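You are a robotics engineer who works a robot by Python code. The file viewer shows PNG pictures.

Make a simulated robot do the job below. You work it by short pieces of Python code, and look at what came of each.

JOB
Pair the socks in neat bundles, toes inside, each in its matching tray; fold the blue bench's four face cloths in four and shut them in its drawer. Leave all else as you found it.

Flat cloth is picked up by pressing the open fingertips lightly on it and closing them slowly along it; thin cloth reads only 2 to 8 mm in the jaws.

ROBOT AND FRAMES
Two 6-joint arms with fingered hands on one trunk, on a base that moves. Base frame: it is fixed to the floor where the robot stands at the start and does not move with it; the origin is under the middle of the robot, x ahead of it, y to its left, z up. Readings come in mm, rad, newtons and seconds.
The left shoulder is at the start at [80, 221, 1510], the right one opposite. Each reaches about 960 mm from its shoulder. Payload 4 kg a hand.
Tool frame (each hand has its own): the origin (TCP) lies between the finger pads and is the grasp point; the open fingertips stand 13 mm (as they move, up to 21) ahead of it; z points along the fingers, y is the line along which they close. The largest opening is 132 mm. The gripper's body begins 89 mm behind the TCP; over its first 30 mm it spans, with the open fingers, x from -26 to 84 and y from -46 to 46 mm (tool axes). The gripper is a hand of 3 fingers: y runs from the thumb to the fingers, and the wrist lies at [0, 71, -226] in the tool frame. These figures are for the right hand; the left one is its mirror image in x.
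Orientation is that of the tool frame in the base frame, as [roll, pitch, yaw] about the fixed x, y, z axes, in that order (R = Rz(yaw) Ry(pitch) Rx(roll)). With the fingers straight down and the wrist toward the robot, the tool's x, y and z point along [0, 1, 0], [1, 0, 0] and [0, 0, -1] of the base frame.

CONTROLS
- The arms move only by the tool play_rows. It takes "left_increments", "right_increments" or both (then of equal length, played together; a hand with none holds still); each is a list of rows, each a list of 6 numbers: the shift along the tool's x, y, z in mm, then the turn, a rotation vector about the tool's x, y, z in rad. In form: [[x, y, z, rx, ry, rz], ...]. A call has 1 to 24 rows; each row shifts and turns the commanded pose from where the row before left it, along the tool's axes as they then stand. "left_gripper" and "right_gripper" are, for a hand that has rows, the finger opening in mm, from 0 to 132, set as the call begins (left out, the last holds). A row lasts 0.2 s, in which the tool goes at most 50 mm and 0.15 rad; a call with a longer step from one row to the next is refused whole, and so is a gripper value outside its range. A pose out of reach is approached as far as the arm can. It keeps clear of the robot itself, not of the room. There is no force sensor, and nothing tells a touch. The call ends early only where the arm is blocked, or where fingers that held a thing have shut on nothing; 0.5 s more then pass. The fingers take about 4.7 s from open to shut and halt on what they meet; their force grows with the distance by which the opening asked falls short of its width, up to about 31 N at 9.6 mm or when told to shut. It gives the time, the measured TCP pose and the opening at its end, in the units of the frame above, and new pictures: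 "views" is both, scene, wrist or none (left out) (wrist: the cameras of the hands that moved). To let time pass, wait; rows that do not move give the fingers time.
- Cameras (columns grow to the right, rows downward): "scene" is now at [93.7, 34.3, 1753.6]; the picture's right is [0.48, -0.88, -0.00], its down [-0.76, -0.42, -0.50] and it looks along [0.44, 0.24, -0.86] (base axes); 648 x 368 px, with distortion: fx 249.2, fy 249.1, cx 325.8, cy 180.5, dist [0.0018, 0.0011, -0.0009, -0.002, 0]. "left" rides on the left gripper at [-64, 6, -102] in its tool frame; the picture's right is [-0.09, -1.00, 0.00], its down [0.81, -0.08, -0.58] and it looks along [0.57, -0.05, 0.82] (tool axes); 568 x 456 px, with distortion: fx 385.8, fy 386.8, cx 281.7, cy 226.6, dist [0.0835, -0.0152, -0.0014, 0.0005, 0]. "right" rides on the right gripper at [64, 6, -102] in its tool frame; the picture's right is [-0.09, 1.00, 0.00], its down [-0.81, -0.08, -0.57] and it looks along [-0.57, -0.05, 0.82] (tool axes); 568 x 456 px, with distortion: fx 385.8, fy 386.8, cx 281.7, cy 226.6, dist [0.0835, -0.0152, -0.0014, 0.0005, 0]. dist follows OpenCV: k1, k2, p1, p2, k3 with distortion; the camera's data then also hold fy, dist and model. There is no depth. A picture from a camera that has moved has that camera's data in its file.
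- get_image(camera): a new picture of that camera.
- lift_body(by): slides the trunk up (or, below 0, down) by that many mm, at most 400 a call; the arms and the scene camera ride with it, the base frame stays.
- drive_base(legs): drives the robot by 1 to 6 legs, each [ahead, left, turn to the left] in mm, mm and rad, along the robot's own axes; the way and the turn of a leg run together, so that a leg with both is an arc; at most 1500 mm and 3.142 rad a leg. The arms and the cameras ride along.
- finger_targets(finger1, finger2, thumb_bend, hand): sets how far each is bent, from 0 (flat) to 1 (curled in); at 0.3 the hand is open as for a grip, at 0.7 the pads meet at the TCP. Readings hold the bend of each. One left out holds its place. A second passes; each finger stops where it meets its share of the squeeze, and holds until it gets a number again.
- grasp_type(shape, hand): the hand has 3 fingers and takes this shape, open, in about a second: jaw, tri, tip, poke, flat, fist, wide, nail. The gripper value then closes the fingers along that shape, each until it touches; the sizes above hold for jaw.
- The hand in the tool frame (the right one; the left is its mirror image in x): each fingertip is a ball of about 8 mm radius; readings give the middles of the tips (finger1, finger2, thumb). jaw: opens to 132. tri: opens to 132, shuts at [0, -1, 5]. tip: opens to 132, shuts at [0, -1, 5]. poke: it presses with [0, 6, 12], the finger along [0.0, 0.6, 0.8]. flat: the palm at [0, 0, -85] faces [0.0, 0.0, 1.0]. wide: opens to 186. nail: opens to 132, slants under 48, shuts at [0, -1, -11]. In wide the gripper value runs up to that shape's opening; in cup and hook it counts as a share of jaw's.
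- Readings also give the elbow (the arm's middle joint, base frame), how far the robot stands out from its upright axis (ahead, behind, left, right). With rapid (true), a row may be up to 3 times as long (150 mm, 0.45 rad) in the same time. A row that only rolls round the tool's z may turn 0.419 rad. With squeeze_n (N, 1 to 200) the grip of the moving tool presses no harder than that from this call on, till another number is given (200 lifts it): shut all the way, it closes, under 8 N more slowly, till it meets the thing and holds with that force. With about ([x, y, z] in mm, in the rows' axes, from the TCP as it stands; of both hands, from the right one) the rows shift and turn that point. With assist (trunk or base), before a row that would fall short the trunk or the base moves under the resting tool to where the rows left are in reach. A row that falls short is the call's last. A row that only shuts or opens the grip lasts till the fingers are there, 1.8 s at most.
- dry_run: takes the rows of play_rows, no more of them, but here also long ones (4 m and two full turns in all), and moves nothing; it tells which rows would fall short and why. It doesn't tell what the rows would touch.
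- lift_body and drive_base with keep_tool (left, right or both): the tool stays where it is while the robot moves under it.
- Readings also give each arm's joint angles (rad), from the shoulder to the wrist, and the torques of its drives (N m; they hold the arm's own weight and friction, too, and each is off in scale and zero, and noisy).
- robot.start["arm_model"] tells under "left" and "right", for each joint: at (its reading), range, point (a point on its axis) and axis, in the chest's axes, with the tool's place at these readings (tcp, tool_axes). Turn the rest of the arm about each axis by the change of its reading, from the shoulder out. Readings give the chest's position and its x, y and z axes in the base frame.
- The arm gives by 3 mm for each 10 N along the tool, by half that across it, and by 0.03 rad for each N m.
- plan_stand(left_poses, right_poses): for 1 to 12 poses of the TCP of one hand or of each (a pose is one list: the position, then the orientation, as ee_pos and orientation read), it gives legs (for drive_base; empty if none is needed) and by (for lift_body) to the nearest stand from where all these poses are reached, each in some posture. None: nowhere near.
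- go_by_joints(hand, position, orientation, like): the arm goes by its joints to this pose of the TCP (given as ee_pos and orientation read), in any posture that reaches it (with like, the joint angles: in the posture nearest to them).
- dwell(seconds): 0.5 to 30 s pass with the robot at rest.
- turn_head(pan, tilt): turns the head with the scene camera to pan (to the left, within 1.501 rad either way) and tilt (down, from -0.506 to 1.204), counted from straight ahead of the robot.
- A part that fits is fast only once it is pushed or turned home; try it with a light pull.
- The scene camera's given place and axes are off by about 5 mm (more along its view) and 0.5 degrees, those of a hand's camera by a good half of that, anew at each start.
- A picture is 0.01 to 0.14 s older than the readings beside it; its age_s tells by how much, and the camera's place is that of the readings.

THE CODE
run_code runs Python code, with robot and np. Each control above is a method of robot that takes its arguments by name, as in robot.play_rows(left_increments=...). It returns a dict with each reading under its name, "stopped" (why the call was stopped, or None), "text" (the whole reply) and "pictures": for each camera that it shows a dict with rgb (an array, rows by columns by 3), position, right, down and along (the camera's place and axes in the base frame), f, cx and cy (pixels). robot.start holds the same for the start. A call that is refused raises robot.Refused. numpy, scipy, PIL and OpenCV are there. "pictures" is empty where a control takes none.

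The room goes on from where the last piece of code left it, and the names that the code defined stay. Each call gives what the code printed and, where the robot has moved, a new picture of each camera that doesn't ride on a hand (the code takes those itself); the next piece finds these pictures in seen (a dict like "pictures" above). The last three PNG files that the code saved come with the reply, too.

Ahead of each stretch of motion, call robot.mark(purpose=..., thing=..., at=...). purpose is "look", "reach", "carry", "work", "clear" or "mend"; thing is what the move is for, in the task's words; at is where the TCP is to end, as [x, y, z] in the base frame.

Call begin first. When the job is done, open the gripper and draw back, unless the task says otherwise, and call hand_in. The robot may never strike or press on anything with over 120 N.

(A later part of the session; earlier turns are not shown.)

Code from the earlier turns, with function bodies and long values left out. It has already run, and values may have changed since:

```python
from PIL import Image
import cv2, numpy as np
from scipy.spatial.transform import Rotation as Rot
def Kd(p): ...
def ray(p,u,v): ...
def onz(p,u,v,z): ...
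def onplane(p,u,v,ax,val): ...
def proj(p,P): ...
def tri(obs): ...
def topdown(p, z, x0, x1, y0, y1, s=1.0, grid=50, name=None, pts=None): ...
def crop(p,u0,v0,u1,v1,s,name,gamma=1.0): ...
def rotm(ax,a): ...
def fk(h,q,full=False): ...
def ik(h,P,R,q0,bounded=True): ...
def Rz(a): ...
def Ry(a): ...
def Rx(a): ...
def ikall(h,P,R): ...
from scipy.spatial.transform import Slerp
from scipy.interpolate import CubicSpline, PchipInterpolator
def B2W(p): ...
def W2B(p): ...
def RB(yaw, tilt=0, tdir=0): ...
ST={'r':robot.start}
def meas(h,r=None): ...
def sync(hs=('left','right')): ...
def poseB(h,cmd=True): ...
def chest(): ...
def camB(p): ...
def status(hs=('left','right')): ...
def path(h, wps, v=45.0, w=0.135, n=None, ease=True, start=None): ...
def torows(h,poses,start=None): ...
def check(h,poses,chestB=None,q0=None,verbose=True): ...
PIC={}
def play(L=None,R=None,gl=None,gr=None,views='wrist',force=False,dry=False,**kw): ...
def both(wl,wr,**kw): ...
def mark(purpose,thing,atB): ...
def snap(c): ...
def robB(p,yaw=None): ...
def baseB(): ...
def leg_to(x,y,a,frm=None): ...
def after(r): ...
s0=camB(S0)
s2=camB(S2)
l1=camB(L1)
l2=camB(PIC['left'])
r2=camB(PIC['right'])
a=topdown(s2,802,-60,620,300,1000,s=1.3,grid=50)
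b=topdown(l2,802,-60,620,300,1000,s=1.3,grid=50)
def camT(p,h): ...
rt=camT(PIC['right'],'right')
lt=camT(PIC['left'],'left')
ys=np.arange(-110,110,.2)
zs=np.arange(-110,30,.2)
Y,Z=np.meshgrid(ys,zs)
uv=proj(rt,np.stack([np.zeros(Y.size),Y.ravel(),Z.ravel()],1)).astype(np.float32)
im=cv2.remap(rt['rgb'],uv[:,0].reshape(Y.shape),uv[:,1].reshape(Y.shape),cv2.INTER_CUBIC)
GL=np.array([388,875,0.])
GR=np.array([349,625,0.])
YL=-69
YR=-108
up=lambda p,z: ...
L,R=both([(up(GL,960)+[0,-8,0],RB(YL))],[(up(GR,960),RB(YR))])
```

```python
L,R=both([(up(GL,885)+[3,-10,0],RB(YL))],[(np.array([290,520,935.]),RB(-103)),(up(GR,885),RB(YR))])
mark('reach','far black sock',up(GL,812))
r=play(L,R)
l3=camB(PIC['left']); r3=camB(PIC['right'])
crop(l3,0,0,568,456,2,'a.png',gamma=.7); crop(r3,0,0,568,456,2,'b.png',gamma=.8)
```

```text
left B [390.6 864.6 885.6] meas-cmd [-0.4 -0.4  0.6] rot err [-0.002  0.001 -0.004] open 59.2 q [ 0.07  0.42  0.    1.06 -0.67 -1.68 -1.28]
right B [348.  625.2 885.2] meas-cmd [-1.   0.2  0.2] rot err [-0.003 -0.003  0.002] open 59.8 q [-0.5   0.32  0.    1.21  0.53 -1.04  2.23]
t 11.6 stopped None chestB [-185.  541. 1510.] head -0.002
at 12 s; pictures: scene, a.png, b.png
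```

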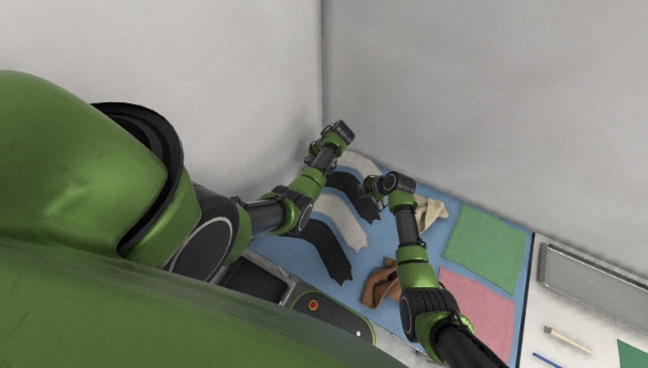

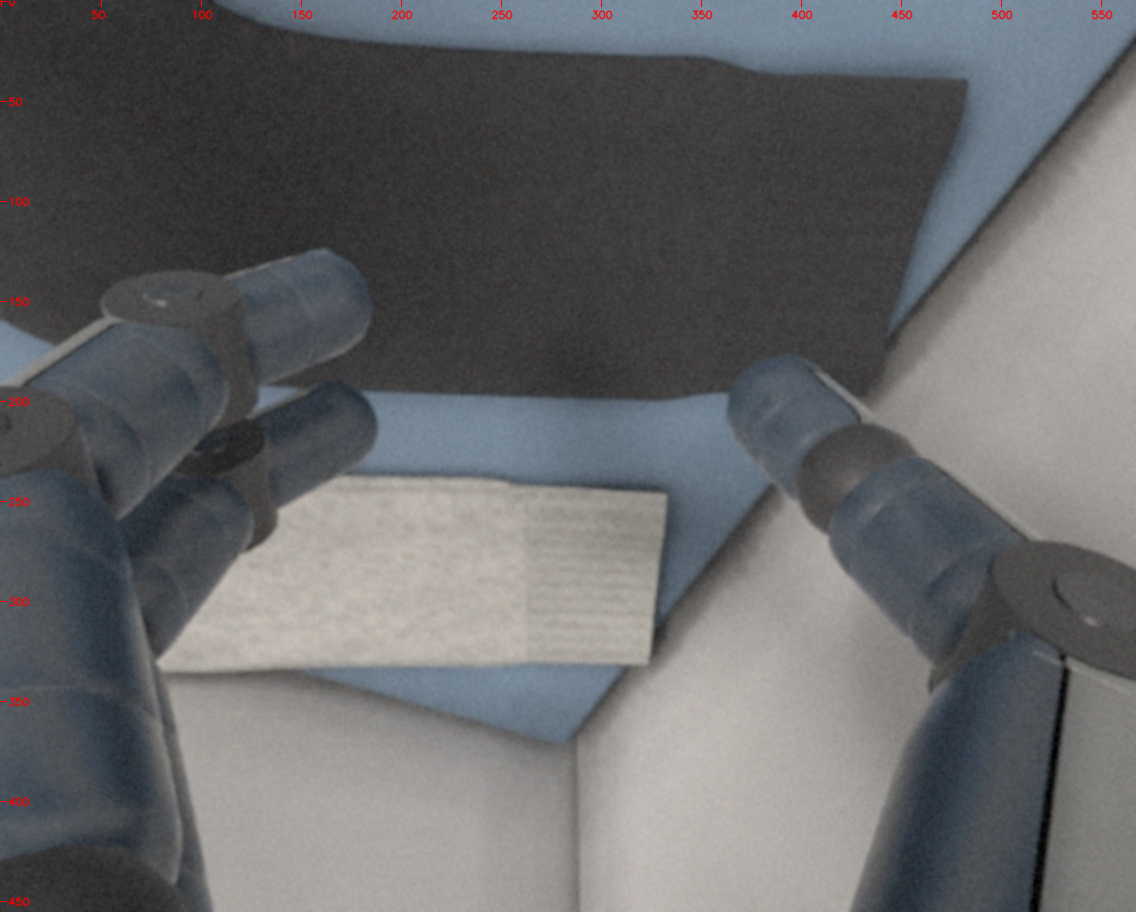

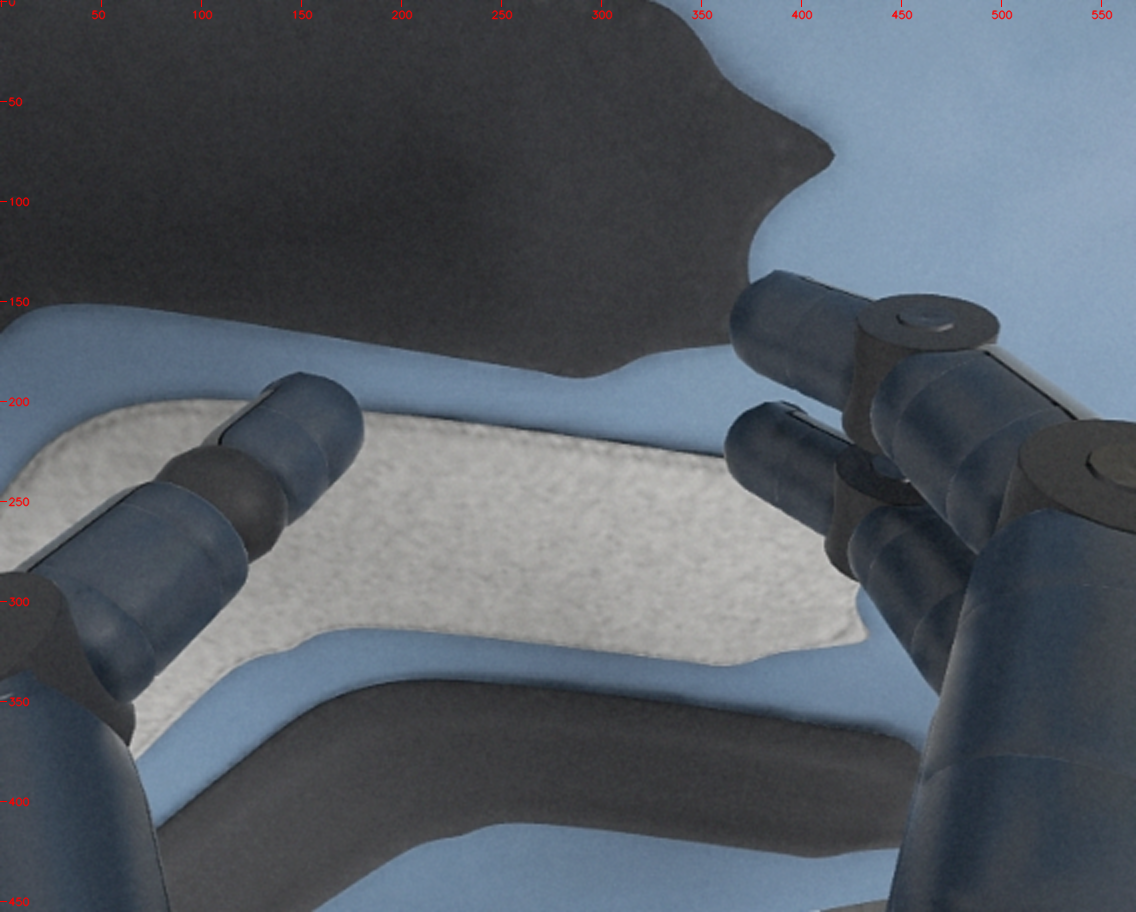

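```python
print(tri([(l2,440.5,342),(l3,333,246.3)]))
s3=camB(seen['scene'])
print(tri([(r3,416,76.5),(s2,380,219)]),tri([(r3,433,318),(s2,357.5,252)]),tri([(l3,483,39.5),(s2,300.2,183.2)]))
def tips(h,P,R,op):
    a=op/2+8
    return [P+R@np.array(t) for t in ([12,a,5],[-12,a,5],[0,-a-1,4])]
pts=tips('left',up(GL,812),RB(YL),60)+tips('right',up(GR,812),RB(YR),60)
a=topdown(l3,802,250,600,700,1000,s=2,grid=50,pts=pts); b=topdown(r3,802,0,450,520,900,s=2,grid=50,pts=pts); c=topdown(l2,802,250,600,700,1000,s=2,grid=50,pts=pts)
Image.fromarray(np.hstack([a,c])).save('a.png'); Image.fromarray(b).save('b.png')
```

```text
(array([454.558, 931.852, 793.766]), [array([-0.6,  0. ]), array([0.8, 0.1])])
(array([337.718, 560.775, 798.327]), [array([ 1.1, -0.7]), array([-0.1, -0. ])]) (array([172.367, 584.522, 800.372]), [array([ 0.7, -0.2]), array([-0.1, -0. ])]) (array([325.166, 932.381, 795.518]), [array([3.2, 3.1]), array([0.3, 0.3])])
at 12 s; pictures: a.png, b.png
```

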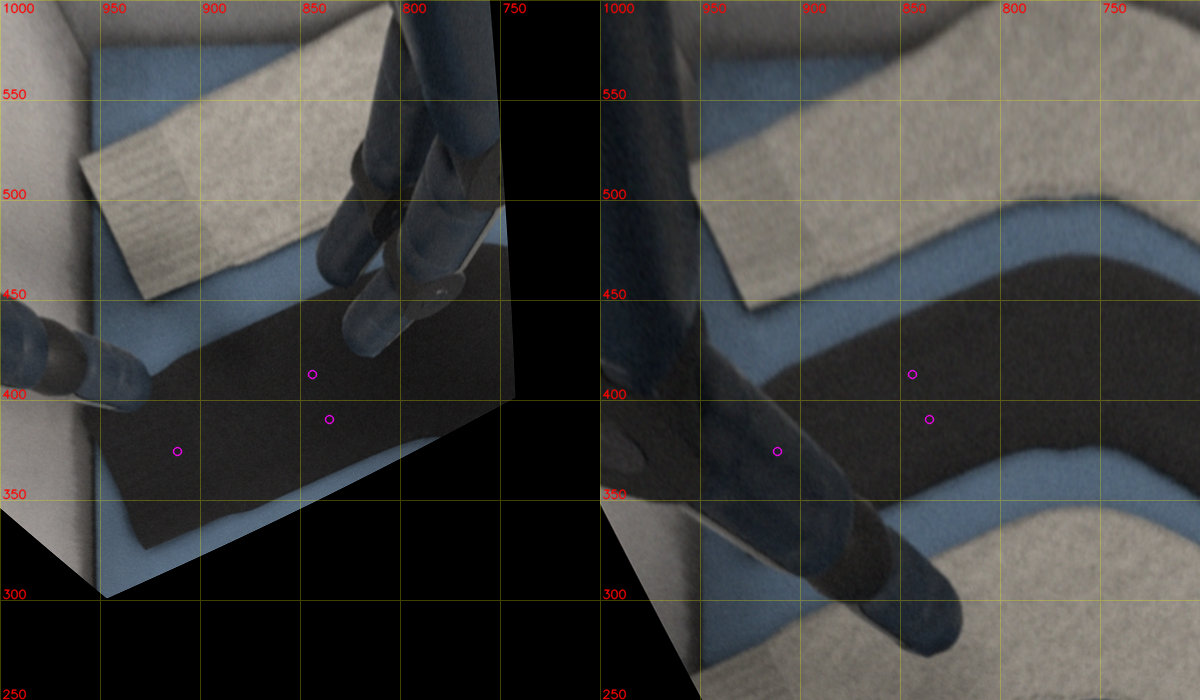

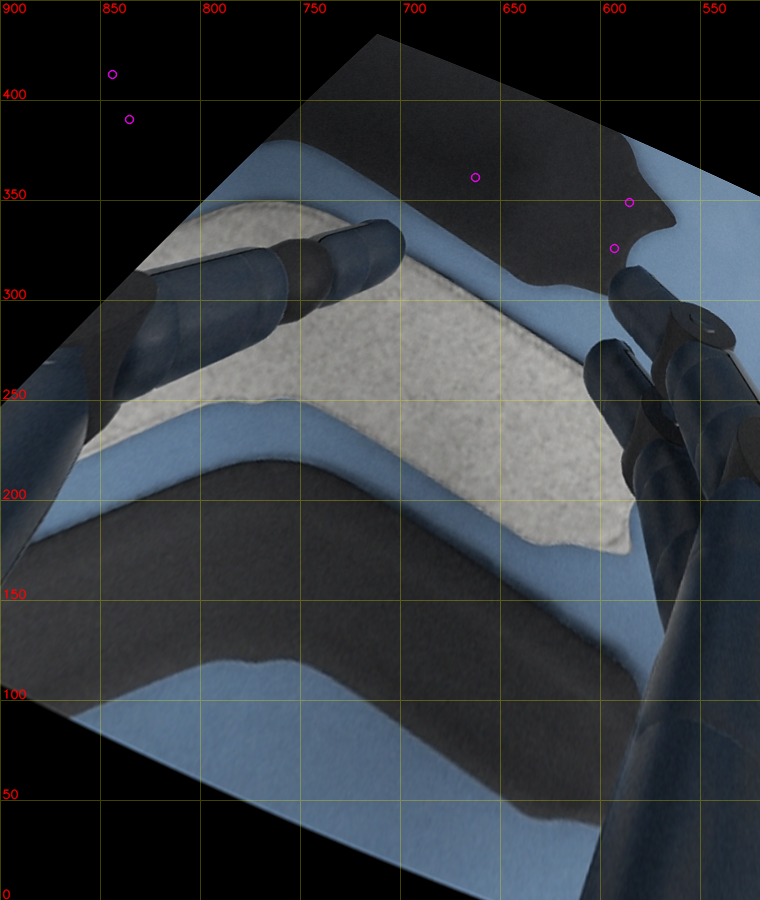

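```python
GR=np.array([357,632,0.]); YR=-114
L,R=both([(up(GL,814),RB(YL))],[(up(GR,814),RB(YR))],v=30)
r=play(L,R)
def tq():
    r=ST['r']; print('tq',r['left_joint torques'],r['right_joint torques']); print('tips',r['left_fingertips'],r['right_fingertips'])
tq()
l4=camB(PIC['left']); r4=camB(PIC['right'])
def wr(g=.7,name='a.png',s=1.5):
    a=np.hstack([PIC['left']['rgb'],PIC['right']['rgb']]); a=(255*(a/255.)**g).astype(np.uint8)
    Image.fromarray(cv2.resize(a,None,fx=s,fy=s,interpolation=cv2.INTER_CUBIC)).save(name)
wr()
```

```text
left B [388.7 874.5 815.7] meas-cmd [ 0.7 -0.5  1.7] rot err [-0.003 -0.001 -0.002] open 59.5 q [ 0.09  0.52  0.    0.69 -0.67 -1.45 -1.13]
right B [356.9 632.6 815.4] meas-cmd [-0.1  0.6  1.4] rot err [-0.    -0.002  0.004] open 59.8 q [-0.52  0.42  0.    0.84  0.59 -0.76  2.17]
t 13.0 stopped None chestB [-186.  541. 1510.] head -0.002
tq [0.88, 15.51, -1.25, 4.03, -0.16, -0.21, -0.08] [-0.04, 13.3, -0.43, 5.48, -0.12, 0.44, 0.16]
tips [[-12.3, 38.2, 5.5], [12.4, 38.6, 5.2], [0.1, -39.7, 3.8]] [[11.9, 37.1, 4.7], [-12.1, 37.5, 4.8], [0.1, -39.4, 3.5]]
at 13 s; pictures: scene, a.png
```

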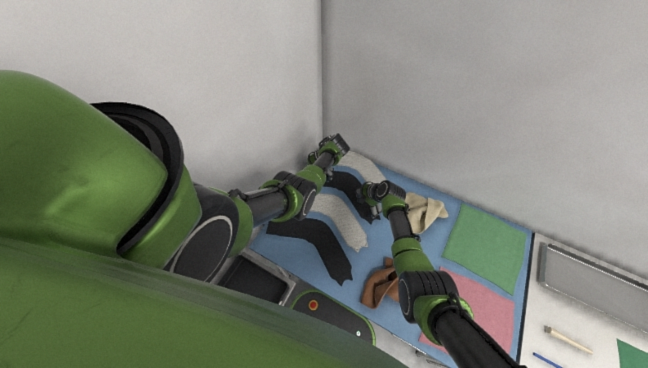

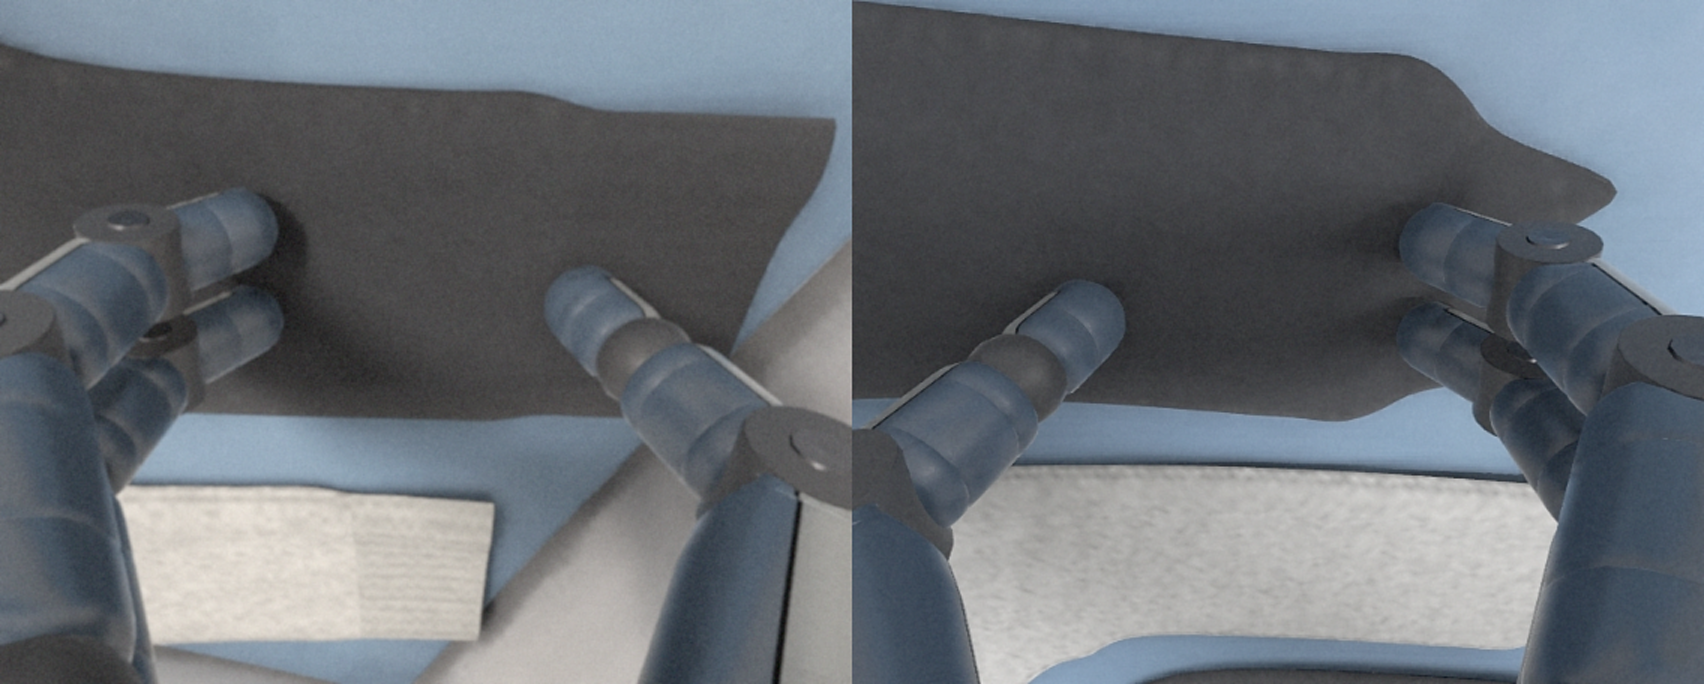

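```python
print(tri([(l3,483,39.5),(l4,556.5,79.5)]))
print(tri([(l3,333,246.3),(l4,329,335.5)]))
print(tri([(r3,416,76.5),(r4,(1616-852)/1.5-.17,191/1.5)]))
def zsweep(a,b,x0,x1,y0,y1,zs=np.arange(786,815,1.)):
    out=[]
    for z in zs:
        A=topdown(a,z,x0,x1,y0,y1,s=1.5,grid=0).astype(np.float32); Bq=topdown(b,z,x0,x1,y0,y1,s=1.5,grid=0).astype(np.float32)
        A=cv2.GaussianBlur(A,(0,0),1.); Bq=cv2.GaussianBlur(Bq,(0,0),1.)
        A=A-cv2.GaussianBlur(A,(0,0),5); Bq=Bq-cv2.GaussianBlur(Bq,(0,0),5)
        out.append((A*Bq).sum()/np.sqrt((A*A).sum()*(Bq*Bq).sum()))
    i=int(np.argmax(out)); return zs[i],round(float(out[i]),2)
print(zsweep(l3,l4,440,490,900,940),zsweep(l3,l4,335,365,850,890),zsweep(r3,r4,260,330,660,700),zsweep(l2,l4,440,490,900,940),zsweep(l2,r3,230,270,730,790))
```

```text
(array([325.561, 924.556, 807.095]), [array([-0.5,  0.6]), array([ 0.8, -0.9])])
(array([450.204, 928.048, 800.84 ]), [array([ 0.3, -0. ]), array([-0.4, -0. ])])
(array([337.926, 561.558, 799.259]), [array([-0.1,  0.1]), array([ 0.2, -0.2])])
(np.float64(799.0), 0.93) (np.float64(814.0), 0.38) (np.float64(801.0), 0.9) (np.float64(813.0), 0.76) (np.float64(803.0), 0.38)
at 13 s; pictures: none, as the robot has not moved
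```

```python
r=play([(up(GL,810),RB(YL))],[(up(GR,810),RB(YR))]); tq(); wr()
```

```text
left B [388.8 874.2 815.9] meas-cmd [ 0.8 -0.8  5.9] rot err [-0.002 -0.005 -0.002] open 59.2 q [ 0.09  0.53  0.    0.66 -0.67 -1.44 -1.12]
right B [357.1 633.  815.6] meas-cmd [0.1 1.  5.6] rot err [-0.003 -0.004  0.002] open 59.8 q [-0.52  0.43  0.    0.82  0.59 -0.75  2.17]
t 14.0 stopped None chestB [-189.  540. 1510.] head -0.002
tq [1.2, 12.13, -1.19, 2.13, 0.4, 0.34, -0.02] [0.22, 10.03, -0.56, 3.23, -0.38, 0.26, 0.16]
tips [[-12.3, 38.2, 5.5], [12.4, 38.6, 5.2], [0.1, -39.7, 3.8]] [[11.9, 37.1, 4.7], [-12.1, 37.5, 4.8], [0.0, -38.9, 5.1]]
at 14 s; pictures: scene, a.png
```

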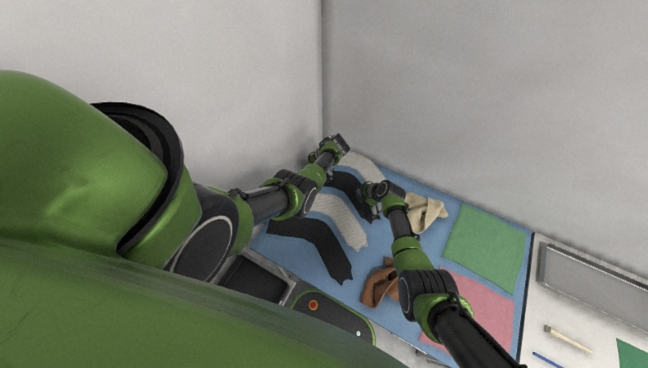

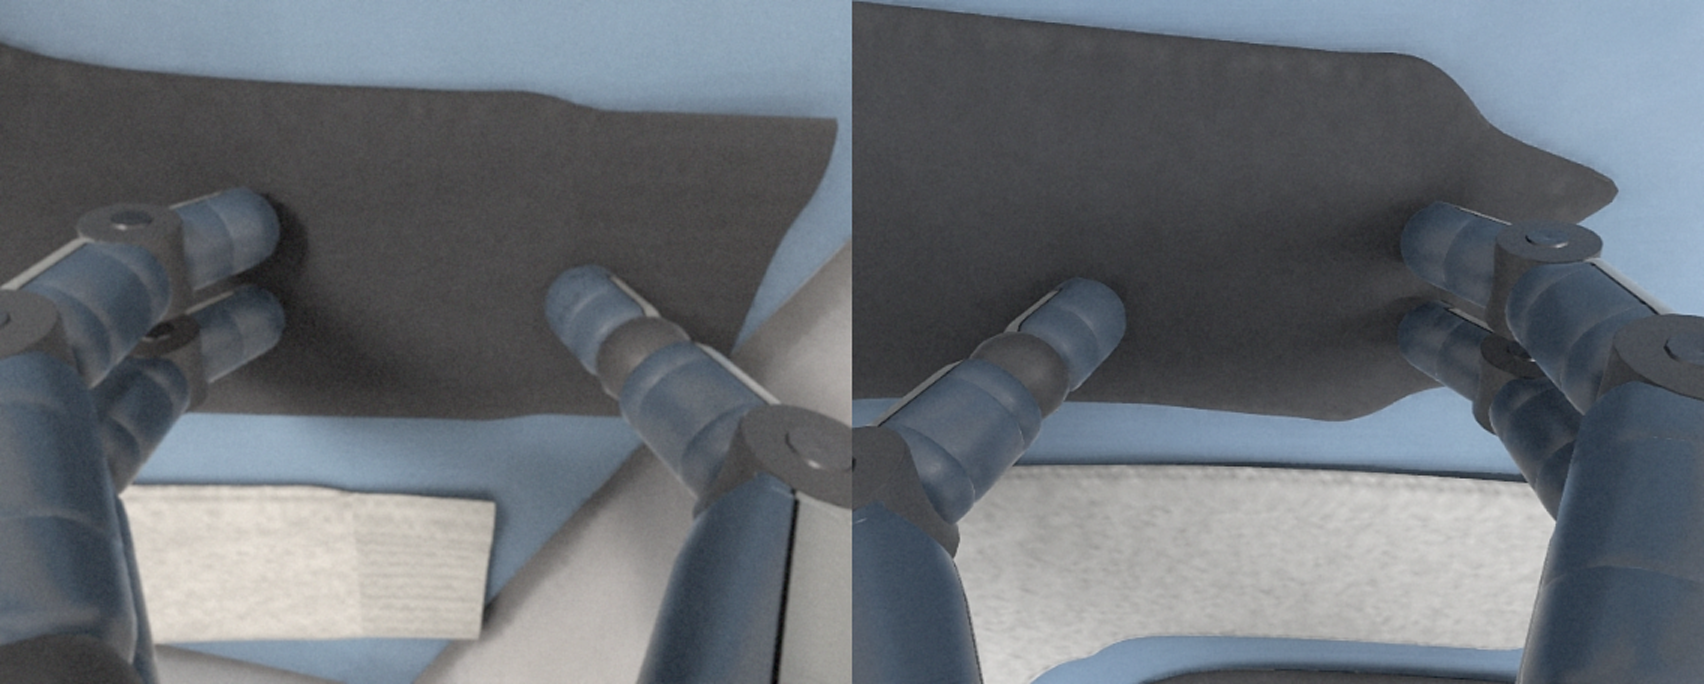

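```python
def lin(h,P1,R1=None,n=10,start=None):
    P0,Rr0=start or poseB(h); R1=Rr0 if R1 is None else R1
    f=Slerp([0,1],Rot.from_matrix(np.array([Rr0,R1])))
    return [(P0+(np.array(P1,float)-P0)*t,f(t).as_matrix()) for t in np.arange(1,n+1)/n]
def dirv(a): return np.array([np.cos(np.radians(a)),np.sin(np.radians(a)),0])
GL2=up(GL,812.5)+26*dirv(YL); GR2=up(GR,812.5)-26*dirv(YR)
L=lin('left',GL2,n=10,start=(up(GL,812.5),RB(YL))); R=lin('right',GR2,n=10,start=(up(GR,812.5),RB(YR)))
L+= [L[-1]]*2; R+=[R[-1]]*2
mark('work','far black sock',GL2)
r=play(L,R,gl=0,gr=0); tq(); wr()
```

```text
left B [398.6 849.7 816.5] meas-cmd [ 1.3 -1.   4. ] rot err [-0.001 -0.002 -0.004] open 0.0 q [ 0.04  0.56  0.    0.6  -0.66 -1.45 -1.07]
right B [368.2 656.2 816.8] meas-cmd [0.6 0.4 4.3] rot err [ 0.003 -0.007  0.002] open 0.0 q [-0.55  0.51  0.    0.69  0.62 -0.69  2.15]
t 17.0 stopped None chestB [-187.  540. 1510.] head -0.002
tq [1.29, 14.62, -1.15, 2.5, 0.06, 0.02, -0.06] [0.2, 11.93, -0.2, 4.42, -0.37, 0.14, 0.14]
tips [[-12.1, 7.9, 5.8], [11.1, 7.4, 5.7], [-0.8, -9.5, 4.2]] [[12.2, 8.6, 6.4], [-12.4, 9.1, 6.0], [0.1, -9.7, 5.0]]
at 18 s; pictures: scene, a.png
```

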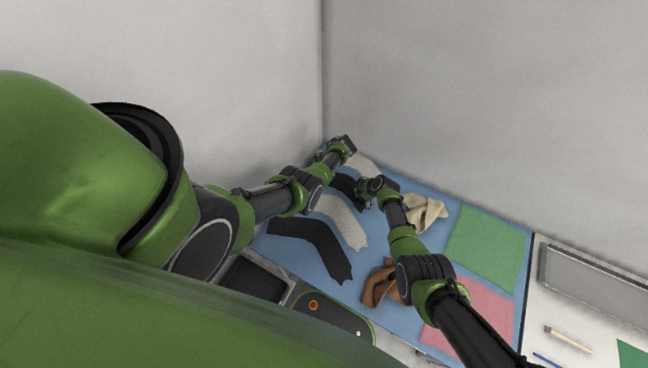

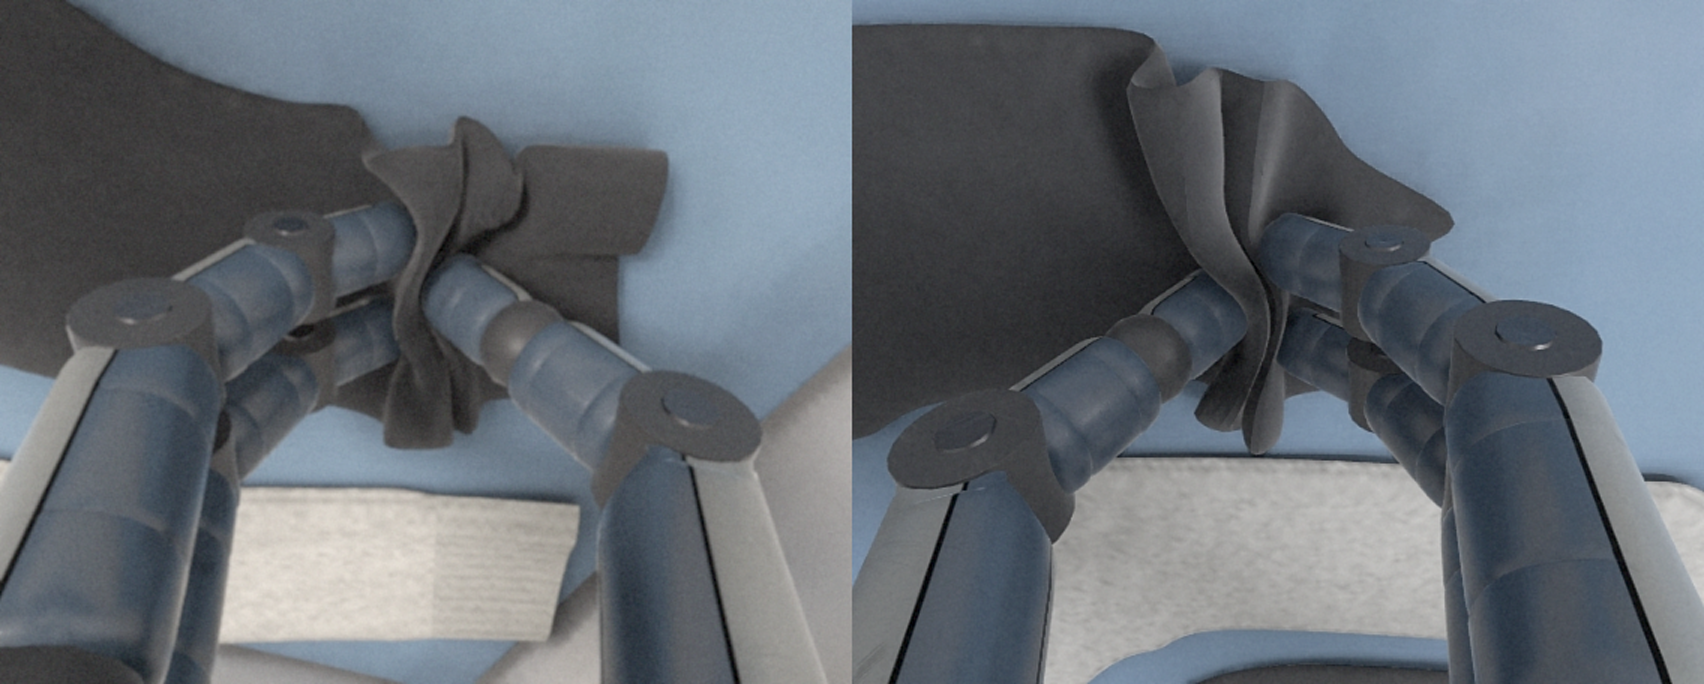

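```python
TL=GL2+[-256,0,0]; TR=GR2+[-261,0,0]
L,R=both([(up(GL2,860)+[-5,0,0],None),(up(GL2,895)+[-70,0,0],None),(up(TL,890)+[35,0,0],None)],[(up(GR2,860)+[-5,0,0],None),(up(GR2,895)+[-70,0,0],None),(up(TR,890)+[35,0,0],None)],v=28)
play(L,R,dry=True)
mark('carry','far black sock',TL)
r=play(L,R); tq(); wr()
crop(seen['scene'],250,135,470,320,5,'b.png',gamma=.7) if False else None
s=snap('scene'); crop(s,250,135,470,320,5,'b.png',gamma=.7)
```

```text
check left n 12 err 0.0 margin 0.19 (j5) jump 0.18 qend [ 0.08 -0.18  0.    1.81 -0.68 -1.8  -1.38]
 check right n 12 err 0.0 margin 0.19 (j6) jump 0.16 qend [-0.89 -0.08  0.    1.71  0.21 -0.96  2.82]
left B [176.5 850.1 890.5] meas-cmd [ 0.2 -0.6  0.5] rot err [-0.002  0.001 -0.002] open 0.0 q [ 0.07 -0.19  0.    1.82 -0.68 -1.8  -1.38]
right B [140.9 655.5 889.5] meas-cmd [-0.7 -0.2 -0.5] rot err [-0.001 -0.002  0.006] open 0.0 q [-0.89 -0.09  0.    1.72  0.21 -0.96  2.81]
t 21.9 stopped None chestB [-187.  541. 1510.] head -0.002
tq [0.63, 6.33, -1.2, 5.97, -0.54, -0.09, -0.06] [0.23, 6.47, 0.11, 8.15, -0.06, 0.55, 0.14]
tips [[-11.7, 6.8, 4.7], [12.5, 6.9, 5.5], [0.2, -7.8, 3.6]] [[11.7, 7.7, 4.9], [-11.4, 7.6, 4.8], [-0.1, -9.7, 4.4]]
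at 22 s; pictures: scene, a.png, b.png
```

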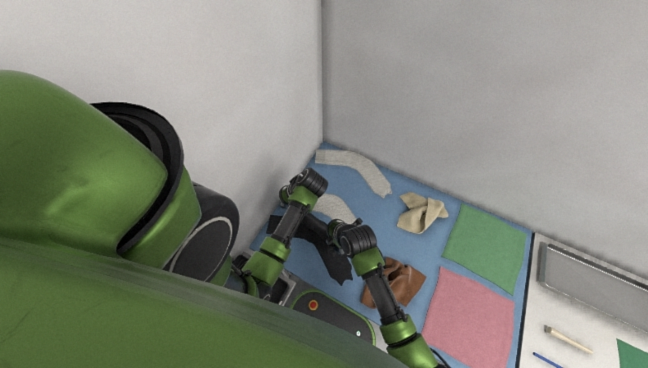

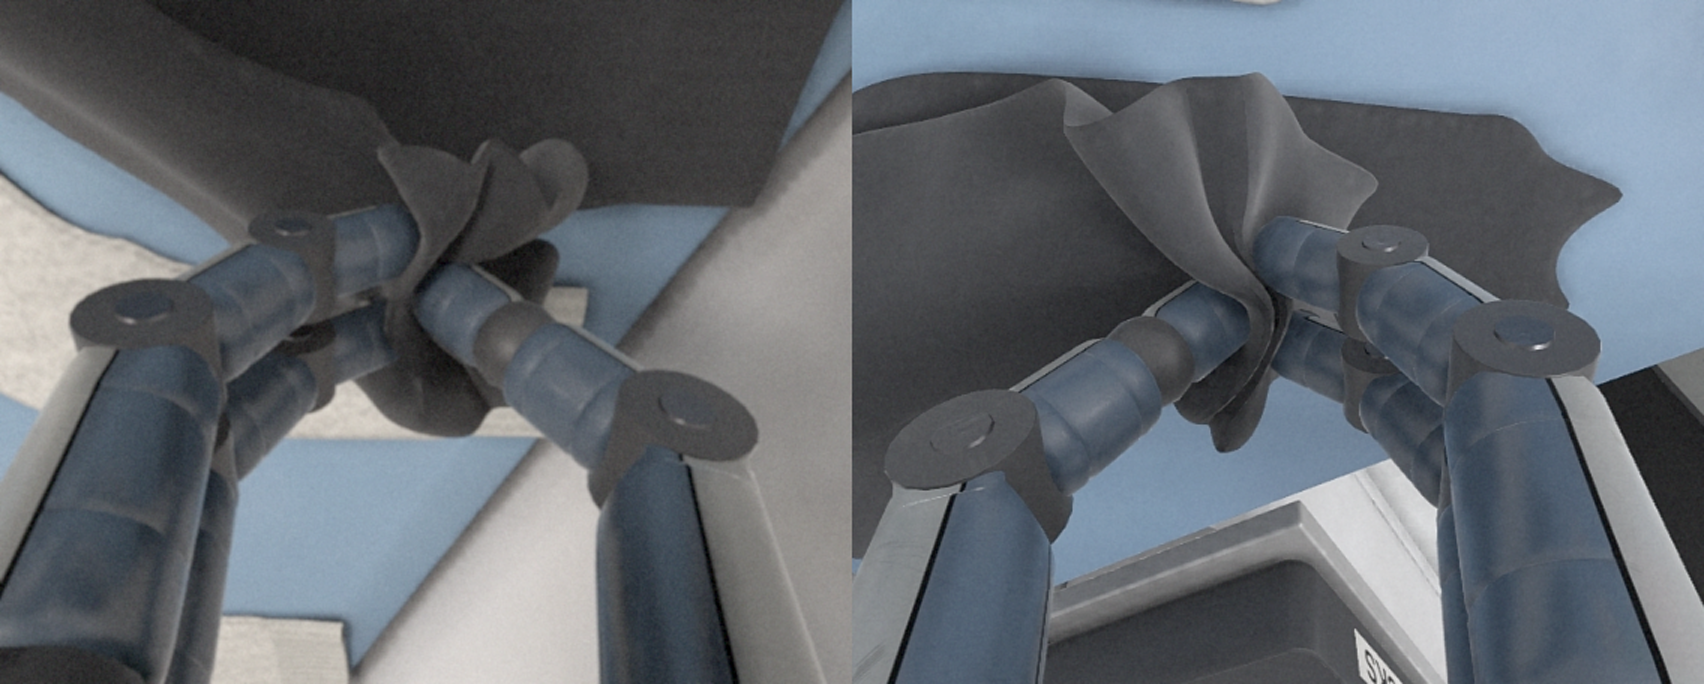

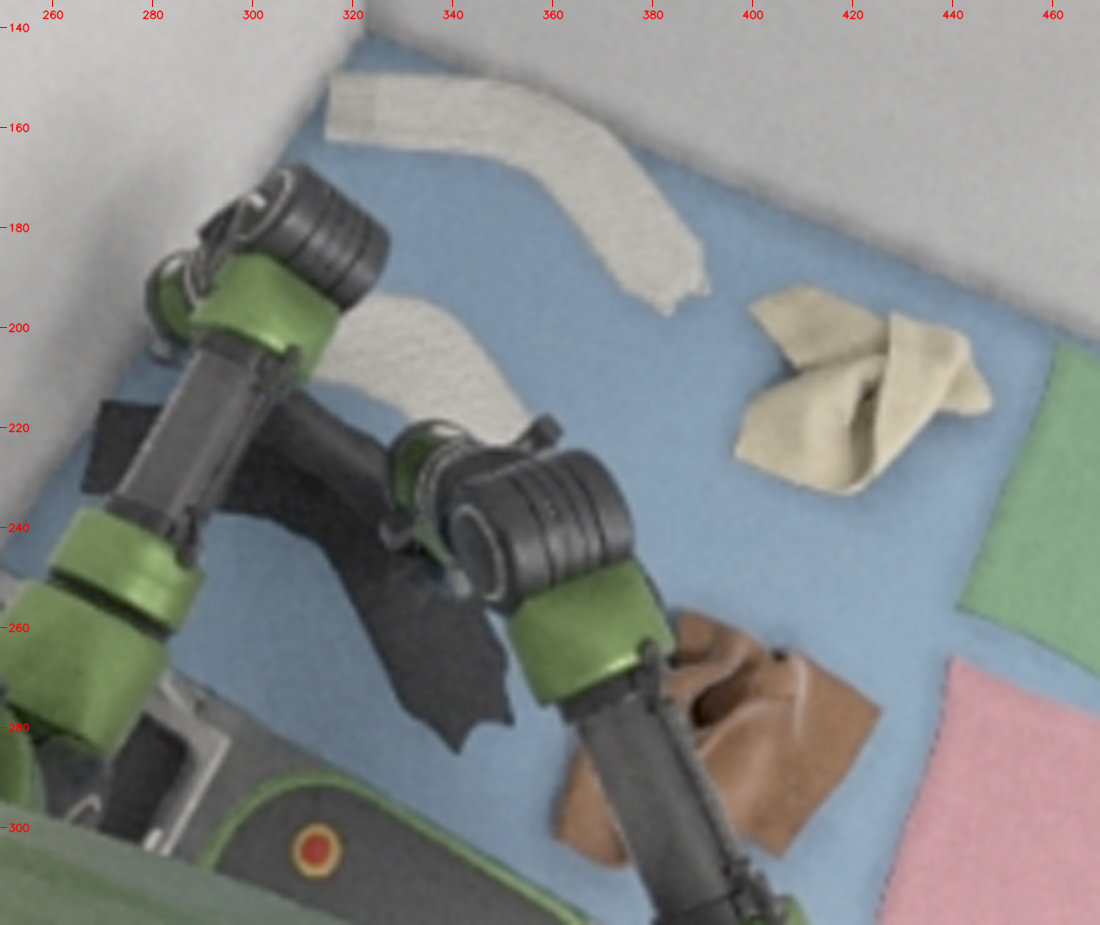

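```python
wl=[(up(TL,866)+[15,30,0],None),(up(TL,842)+[4,10,0],None),(up(TL,826)+[0,-3,0],None),(up(TL,821),None)]
wr_=[(up(TR,880)+[25,30,0],None),(up(TR,865)+[10,8,0],None),(up(TR,846)+[-2,-10,0],None),(up(TR,821),None)]
def timed(h,wps,ns,start=None):
    P0,Rr0=start or poseB(h)
    Ps=[P0]+[np.array(p,float) for p,_ in wps]; Rs=[Rr0]
    for _,r in wps: Rs.append(Rs[-1] if r is None else r)
    T=np.r_[0,np.cumsum(ns)]; fP=PchipInterpolator(T,np.array(Ps)); fR=Slerp(T,Rot.from_matrix(np.array(Rs)))
    return [(fP(t),fR(t).as_matrix()) for t in range(1,int(T[-1])+1)]
L=timed('left',wl,[3,2,2,3]); R=timed('right',wr_,[3,2,2,3])
r=play(L,R); tq(); wr()
```

```text
left B [141.2 849.7 821.2] meas-cmd [-0.1 -1.   0.2] rot err [-0.002  0.001 -0.002] open 0.0 q [ 0.08 -0.25  0.    1.67 -0.66 -1.63 -1.26]
right B [105.5 655.3 821.3] meas-cmd [-1.1 -0.4  0.3] rot err [-0.001 -0.002  0.006] open 0.0 q [-0.97 -0.12  0.    1.54  0.17 -0.74  2.87]
t 24.5 stopped None chestB [-188.  541. 1510.] head -0.002
tq [1.08, 4.51, -1.2, 5.44, -0.54, -0.09, -0.09] [-0.38, 6.7, 0.18, 7.65, -0.2, 0.57, 0.26]
tips [[-11.7, 6.8, 4.7], [12.5, 6.9, 5.5], [0.2, -7.8, 3.6]] [[11.7, 7.7, 4.9], [-11.4, 7.6, 4.8], [-0.1, -9.7, 4.4]]
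at 25 s; pictures: scene, a.png
```

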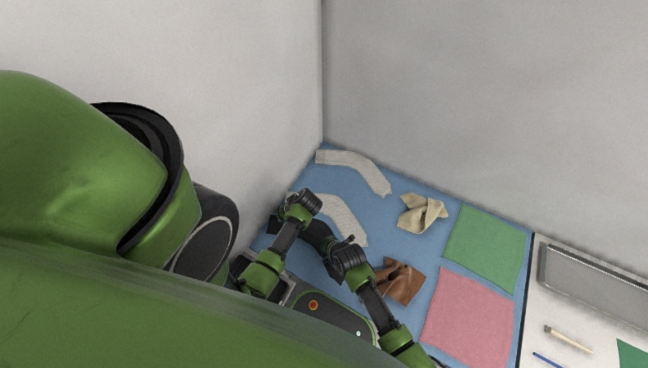

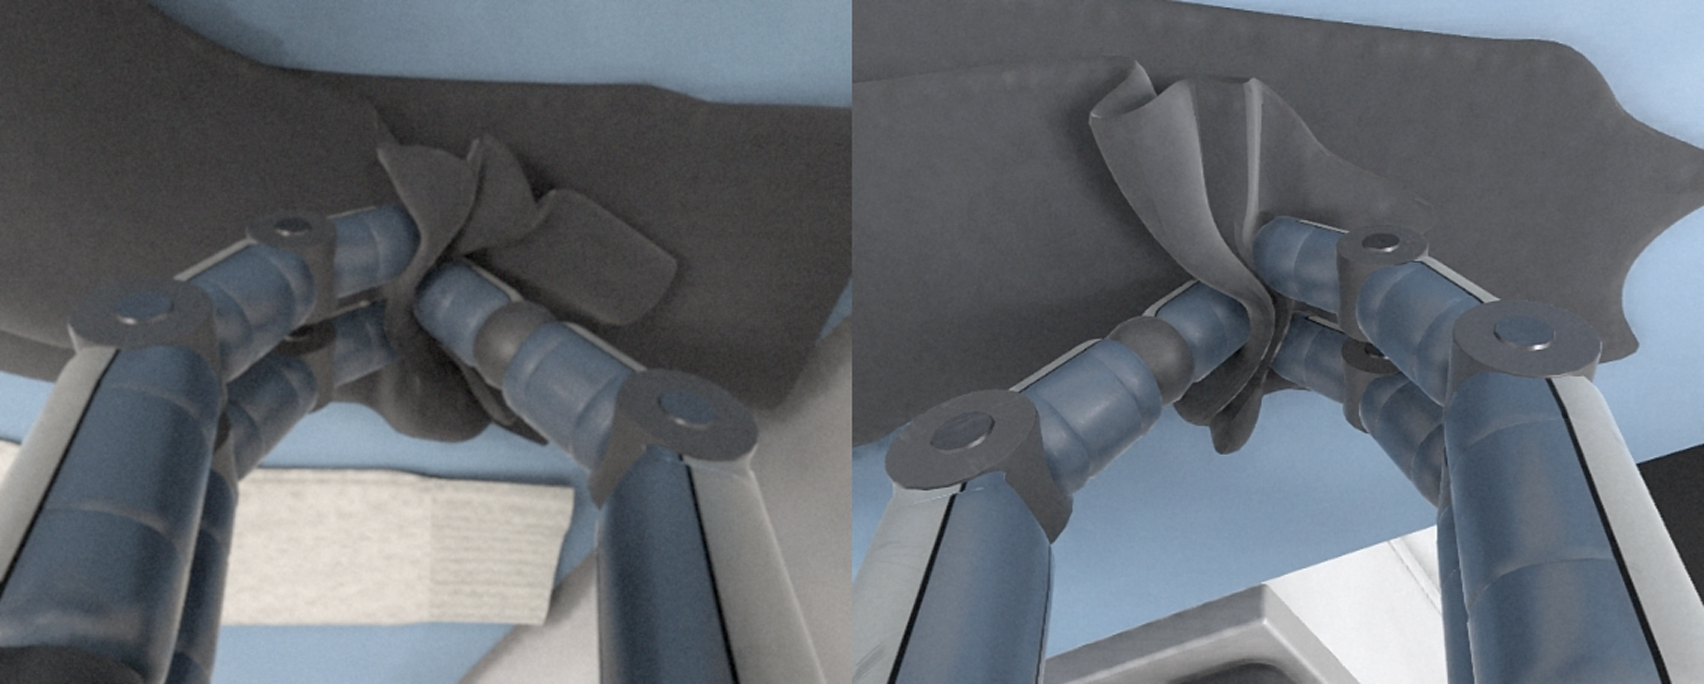

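```python
l5=camB(PIC['left']); r5=camB(PIC['right'])
def gam(a,g): return (255*(a/255.)**g).astype(np.uint8)
a=topdown(l5,803,40,240,760,980,s=3,grid=20); b=topdown(r5,802,20,220,540,760,s=3,grid=20)
c=topdown(l4,803,296,496,760,980,s=3,grid=20); d=topdown(r4,802,281,481,540,760,s=3,grid=20)
Image.fromarray(gam(np.vstack([np.hstack([a,b]),np.hstack([c,d])]),.65)).save('a.png')
```

```text
at 25 s; pictures: a.png
```

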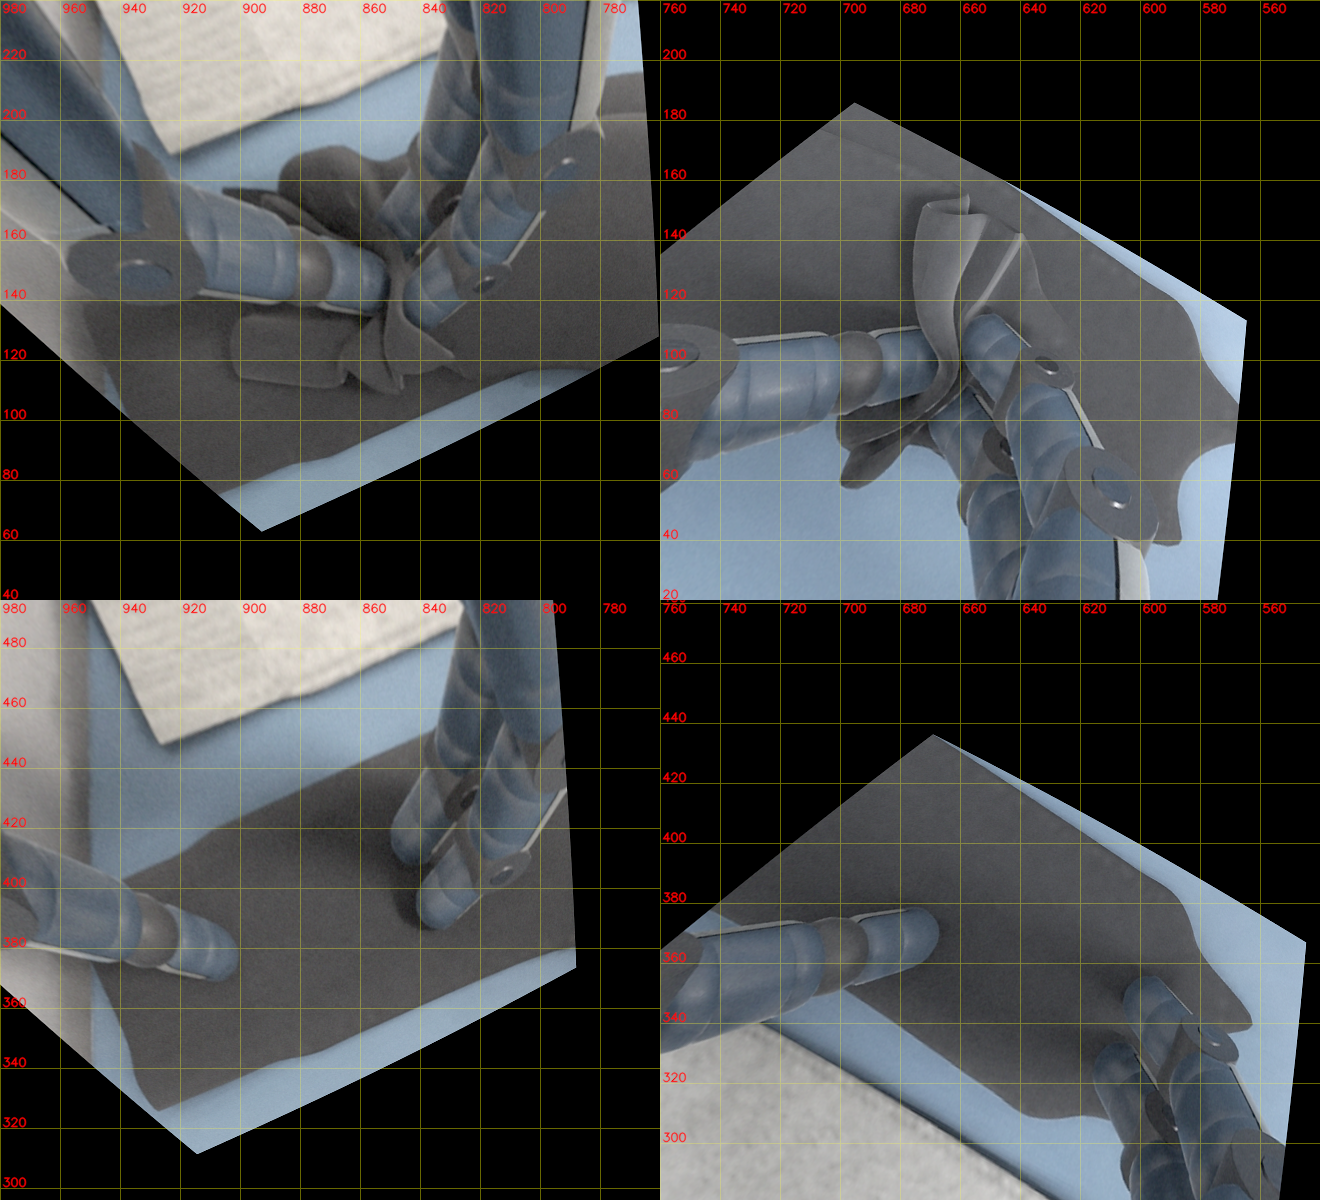

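```python
mark('clear','far black sock',up(TL,880))
L=lin('left',up(TL,816)+[0,0,0],n=1); R=lin('right',up(TR,816),n=1)
r=play(L,R,views=None)
L=lin('left',up(TL,816)-25*dirv(YL),n=11); R=lin('right',up(TR,816)+25*dirv(YR),n=11)
r=play(L,R,gl=58,gr=58); tq(); wr()
```

```text
left B [141.3 849.6 818.1] meas-cmd [-0.  -1.1  2.1] rot err [-0.001 -0.001 -0.002] open 0.0 q [ 0.08 -0.25  0.    1.66 -0.66 -1.62 -1.25]
right B [105.1 655.9 818. ] meas-cmd [-1.4  0.1  2. ] rot err [ 0.001 -0.002  0.006] open 0.0 q [-0.97 -0.11  0.    1.53  0.17 -0.74  2.87]
t 25.5 stopped None chestB [-188.  541. 1510.] head -0.002
left B [131.7 873.  817.8] meas-cmd [-0.6 -1.1  1.8] rot err [-0.003 -0.001 -0.004] open 21.1 q [ 0.18 -0.26  0.    1.67 -0.68 -1.56 -1.32]
right B [ 95.5 632.7 817.8] meas-cmd [-0.9 -0.2  1.8] rot err [ 0.004 -0.004  0.005] open 20.4 q [-0.96 -0.18  0.    1.59  0.19 -0.73  2.84]
t 28.2 stopped None chestB [-188.  540. 1510.] head -0.002
tq [1.61, 1.91, -1.22, 4.45, -0.64, -0.08, -0.08] [1.24, 2.04, -0.42, 5.87, -0.24, -0.1, 0.14]
tips [[-12.6, 17.8, 4.9], [12.9, 15.5, 5.4], [-0.3, -18.1, 3.5]] [[12.7, 14.9, 4.7], [-11.7, 15.4, 3.6], [-0.1, -18.5, 4.2]]
at 28 s; pictures: scene, a.png
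```

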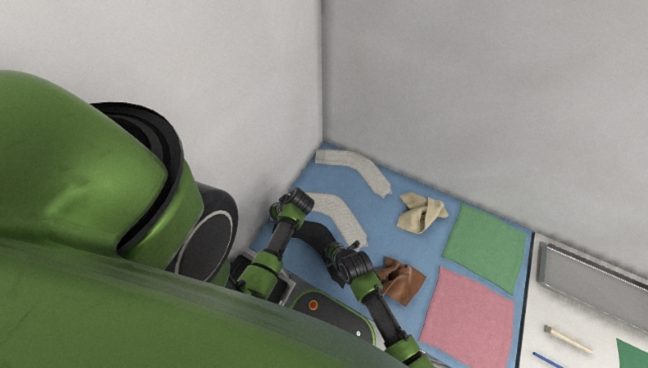

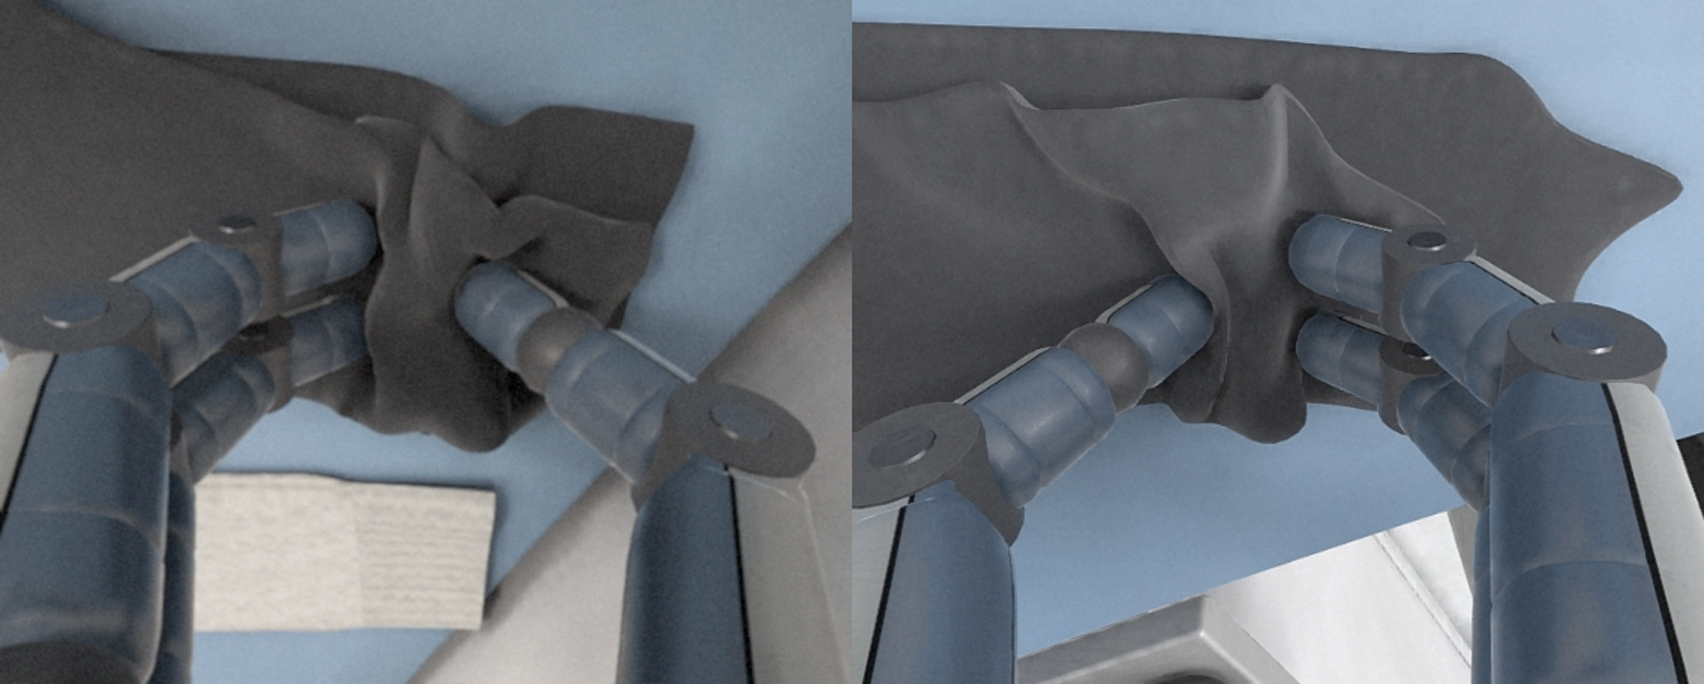

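```python
PL,_=poseB('left'); PR,_=poseB('right')
L=timed('left',[(up(PL,822),None),(up(PL,823),None),(up(PL,890)+[-10,-10,0],None)],[2,4,4]); R=timed('right',[(up(PR,822),None),(up(PR,823),None),(up(PR,890)+[10,-10,0],None)],[2,4,4])
r=play(L,R,gl=58,gr=58); tq(); wr()
s=snap('scene'); crop(s,250,135,470,320,5,'b.png',gamma=.7)
```

```text
left B [121.9 863.9 890.2] meas-cmd [-0.5 -0.2  0.2] rot err [-0.002  0.001 -0.004] open 57.5 q [ 0.14 -0.33  0.    1.93 -0.69 -1.74 -1.42]
right B [105.3 622.3 889.7] meas-cmd [-1.1 -0.6 -0.3] rot err [-0.001 -0.002  0.004] open 57.8 q [-0.91 -0.22  0.    1.84  0.19 -0.95  2.84]
t 30.8 stopped None chestB [-188.  541. 1510.] head -0.002
tq [0.82, 3.31, -1.22, 5.86, -0.42, -0.17, -0.1] [-0.29, 4.85, 0.19, 8.1, -0.13, 0.47, 0.15]
tips [[-11.6, 36.6, 5.1], [11.6, 37.2, 4.9], [0.3, -38.1, 4.3]] [[12.1, 37.3, 5.5], [-12.6, 37.1, 5.0], [-0.4, -37.9, 3.6]]
at 31 s; pictures: scene, a.png, b.png
```

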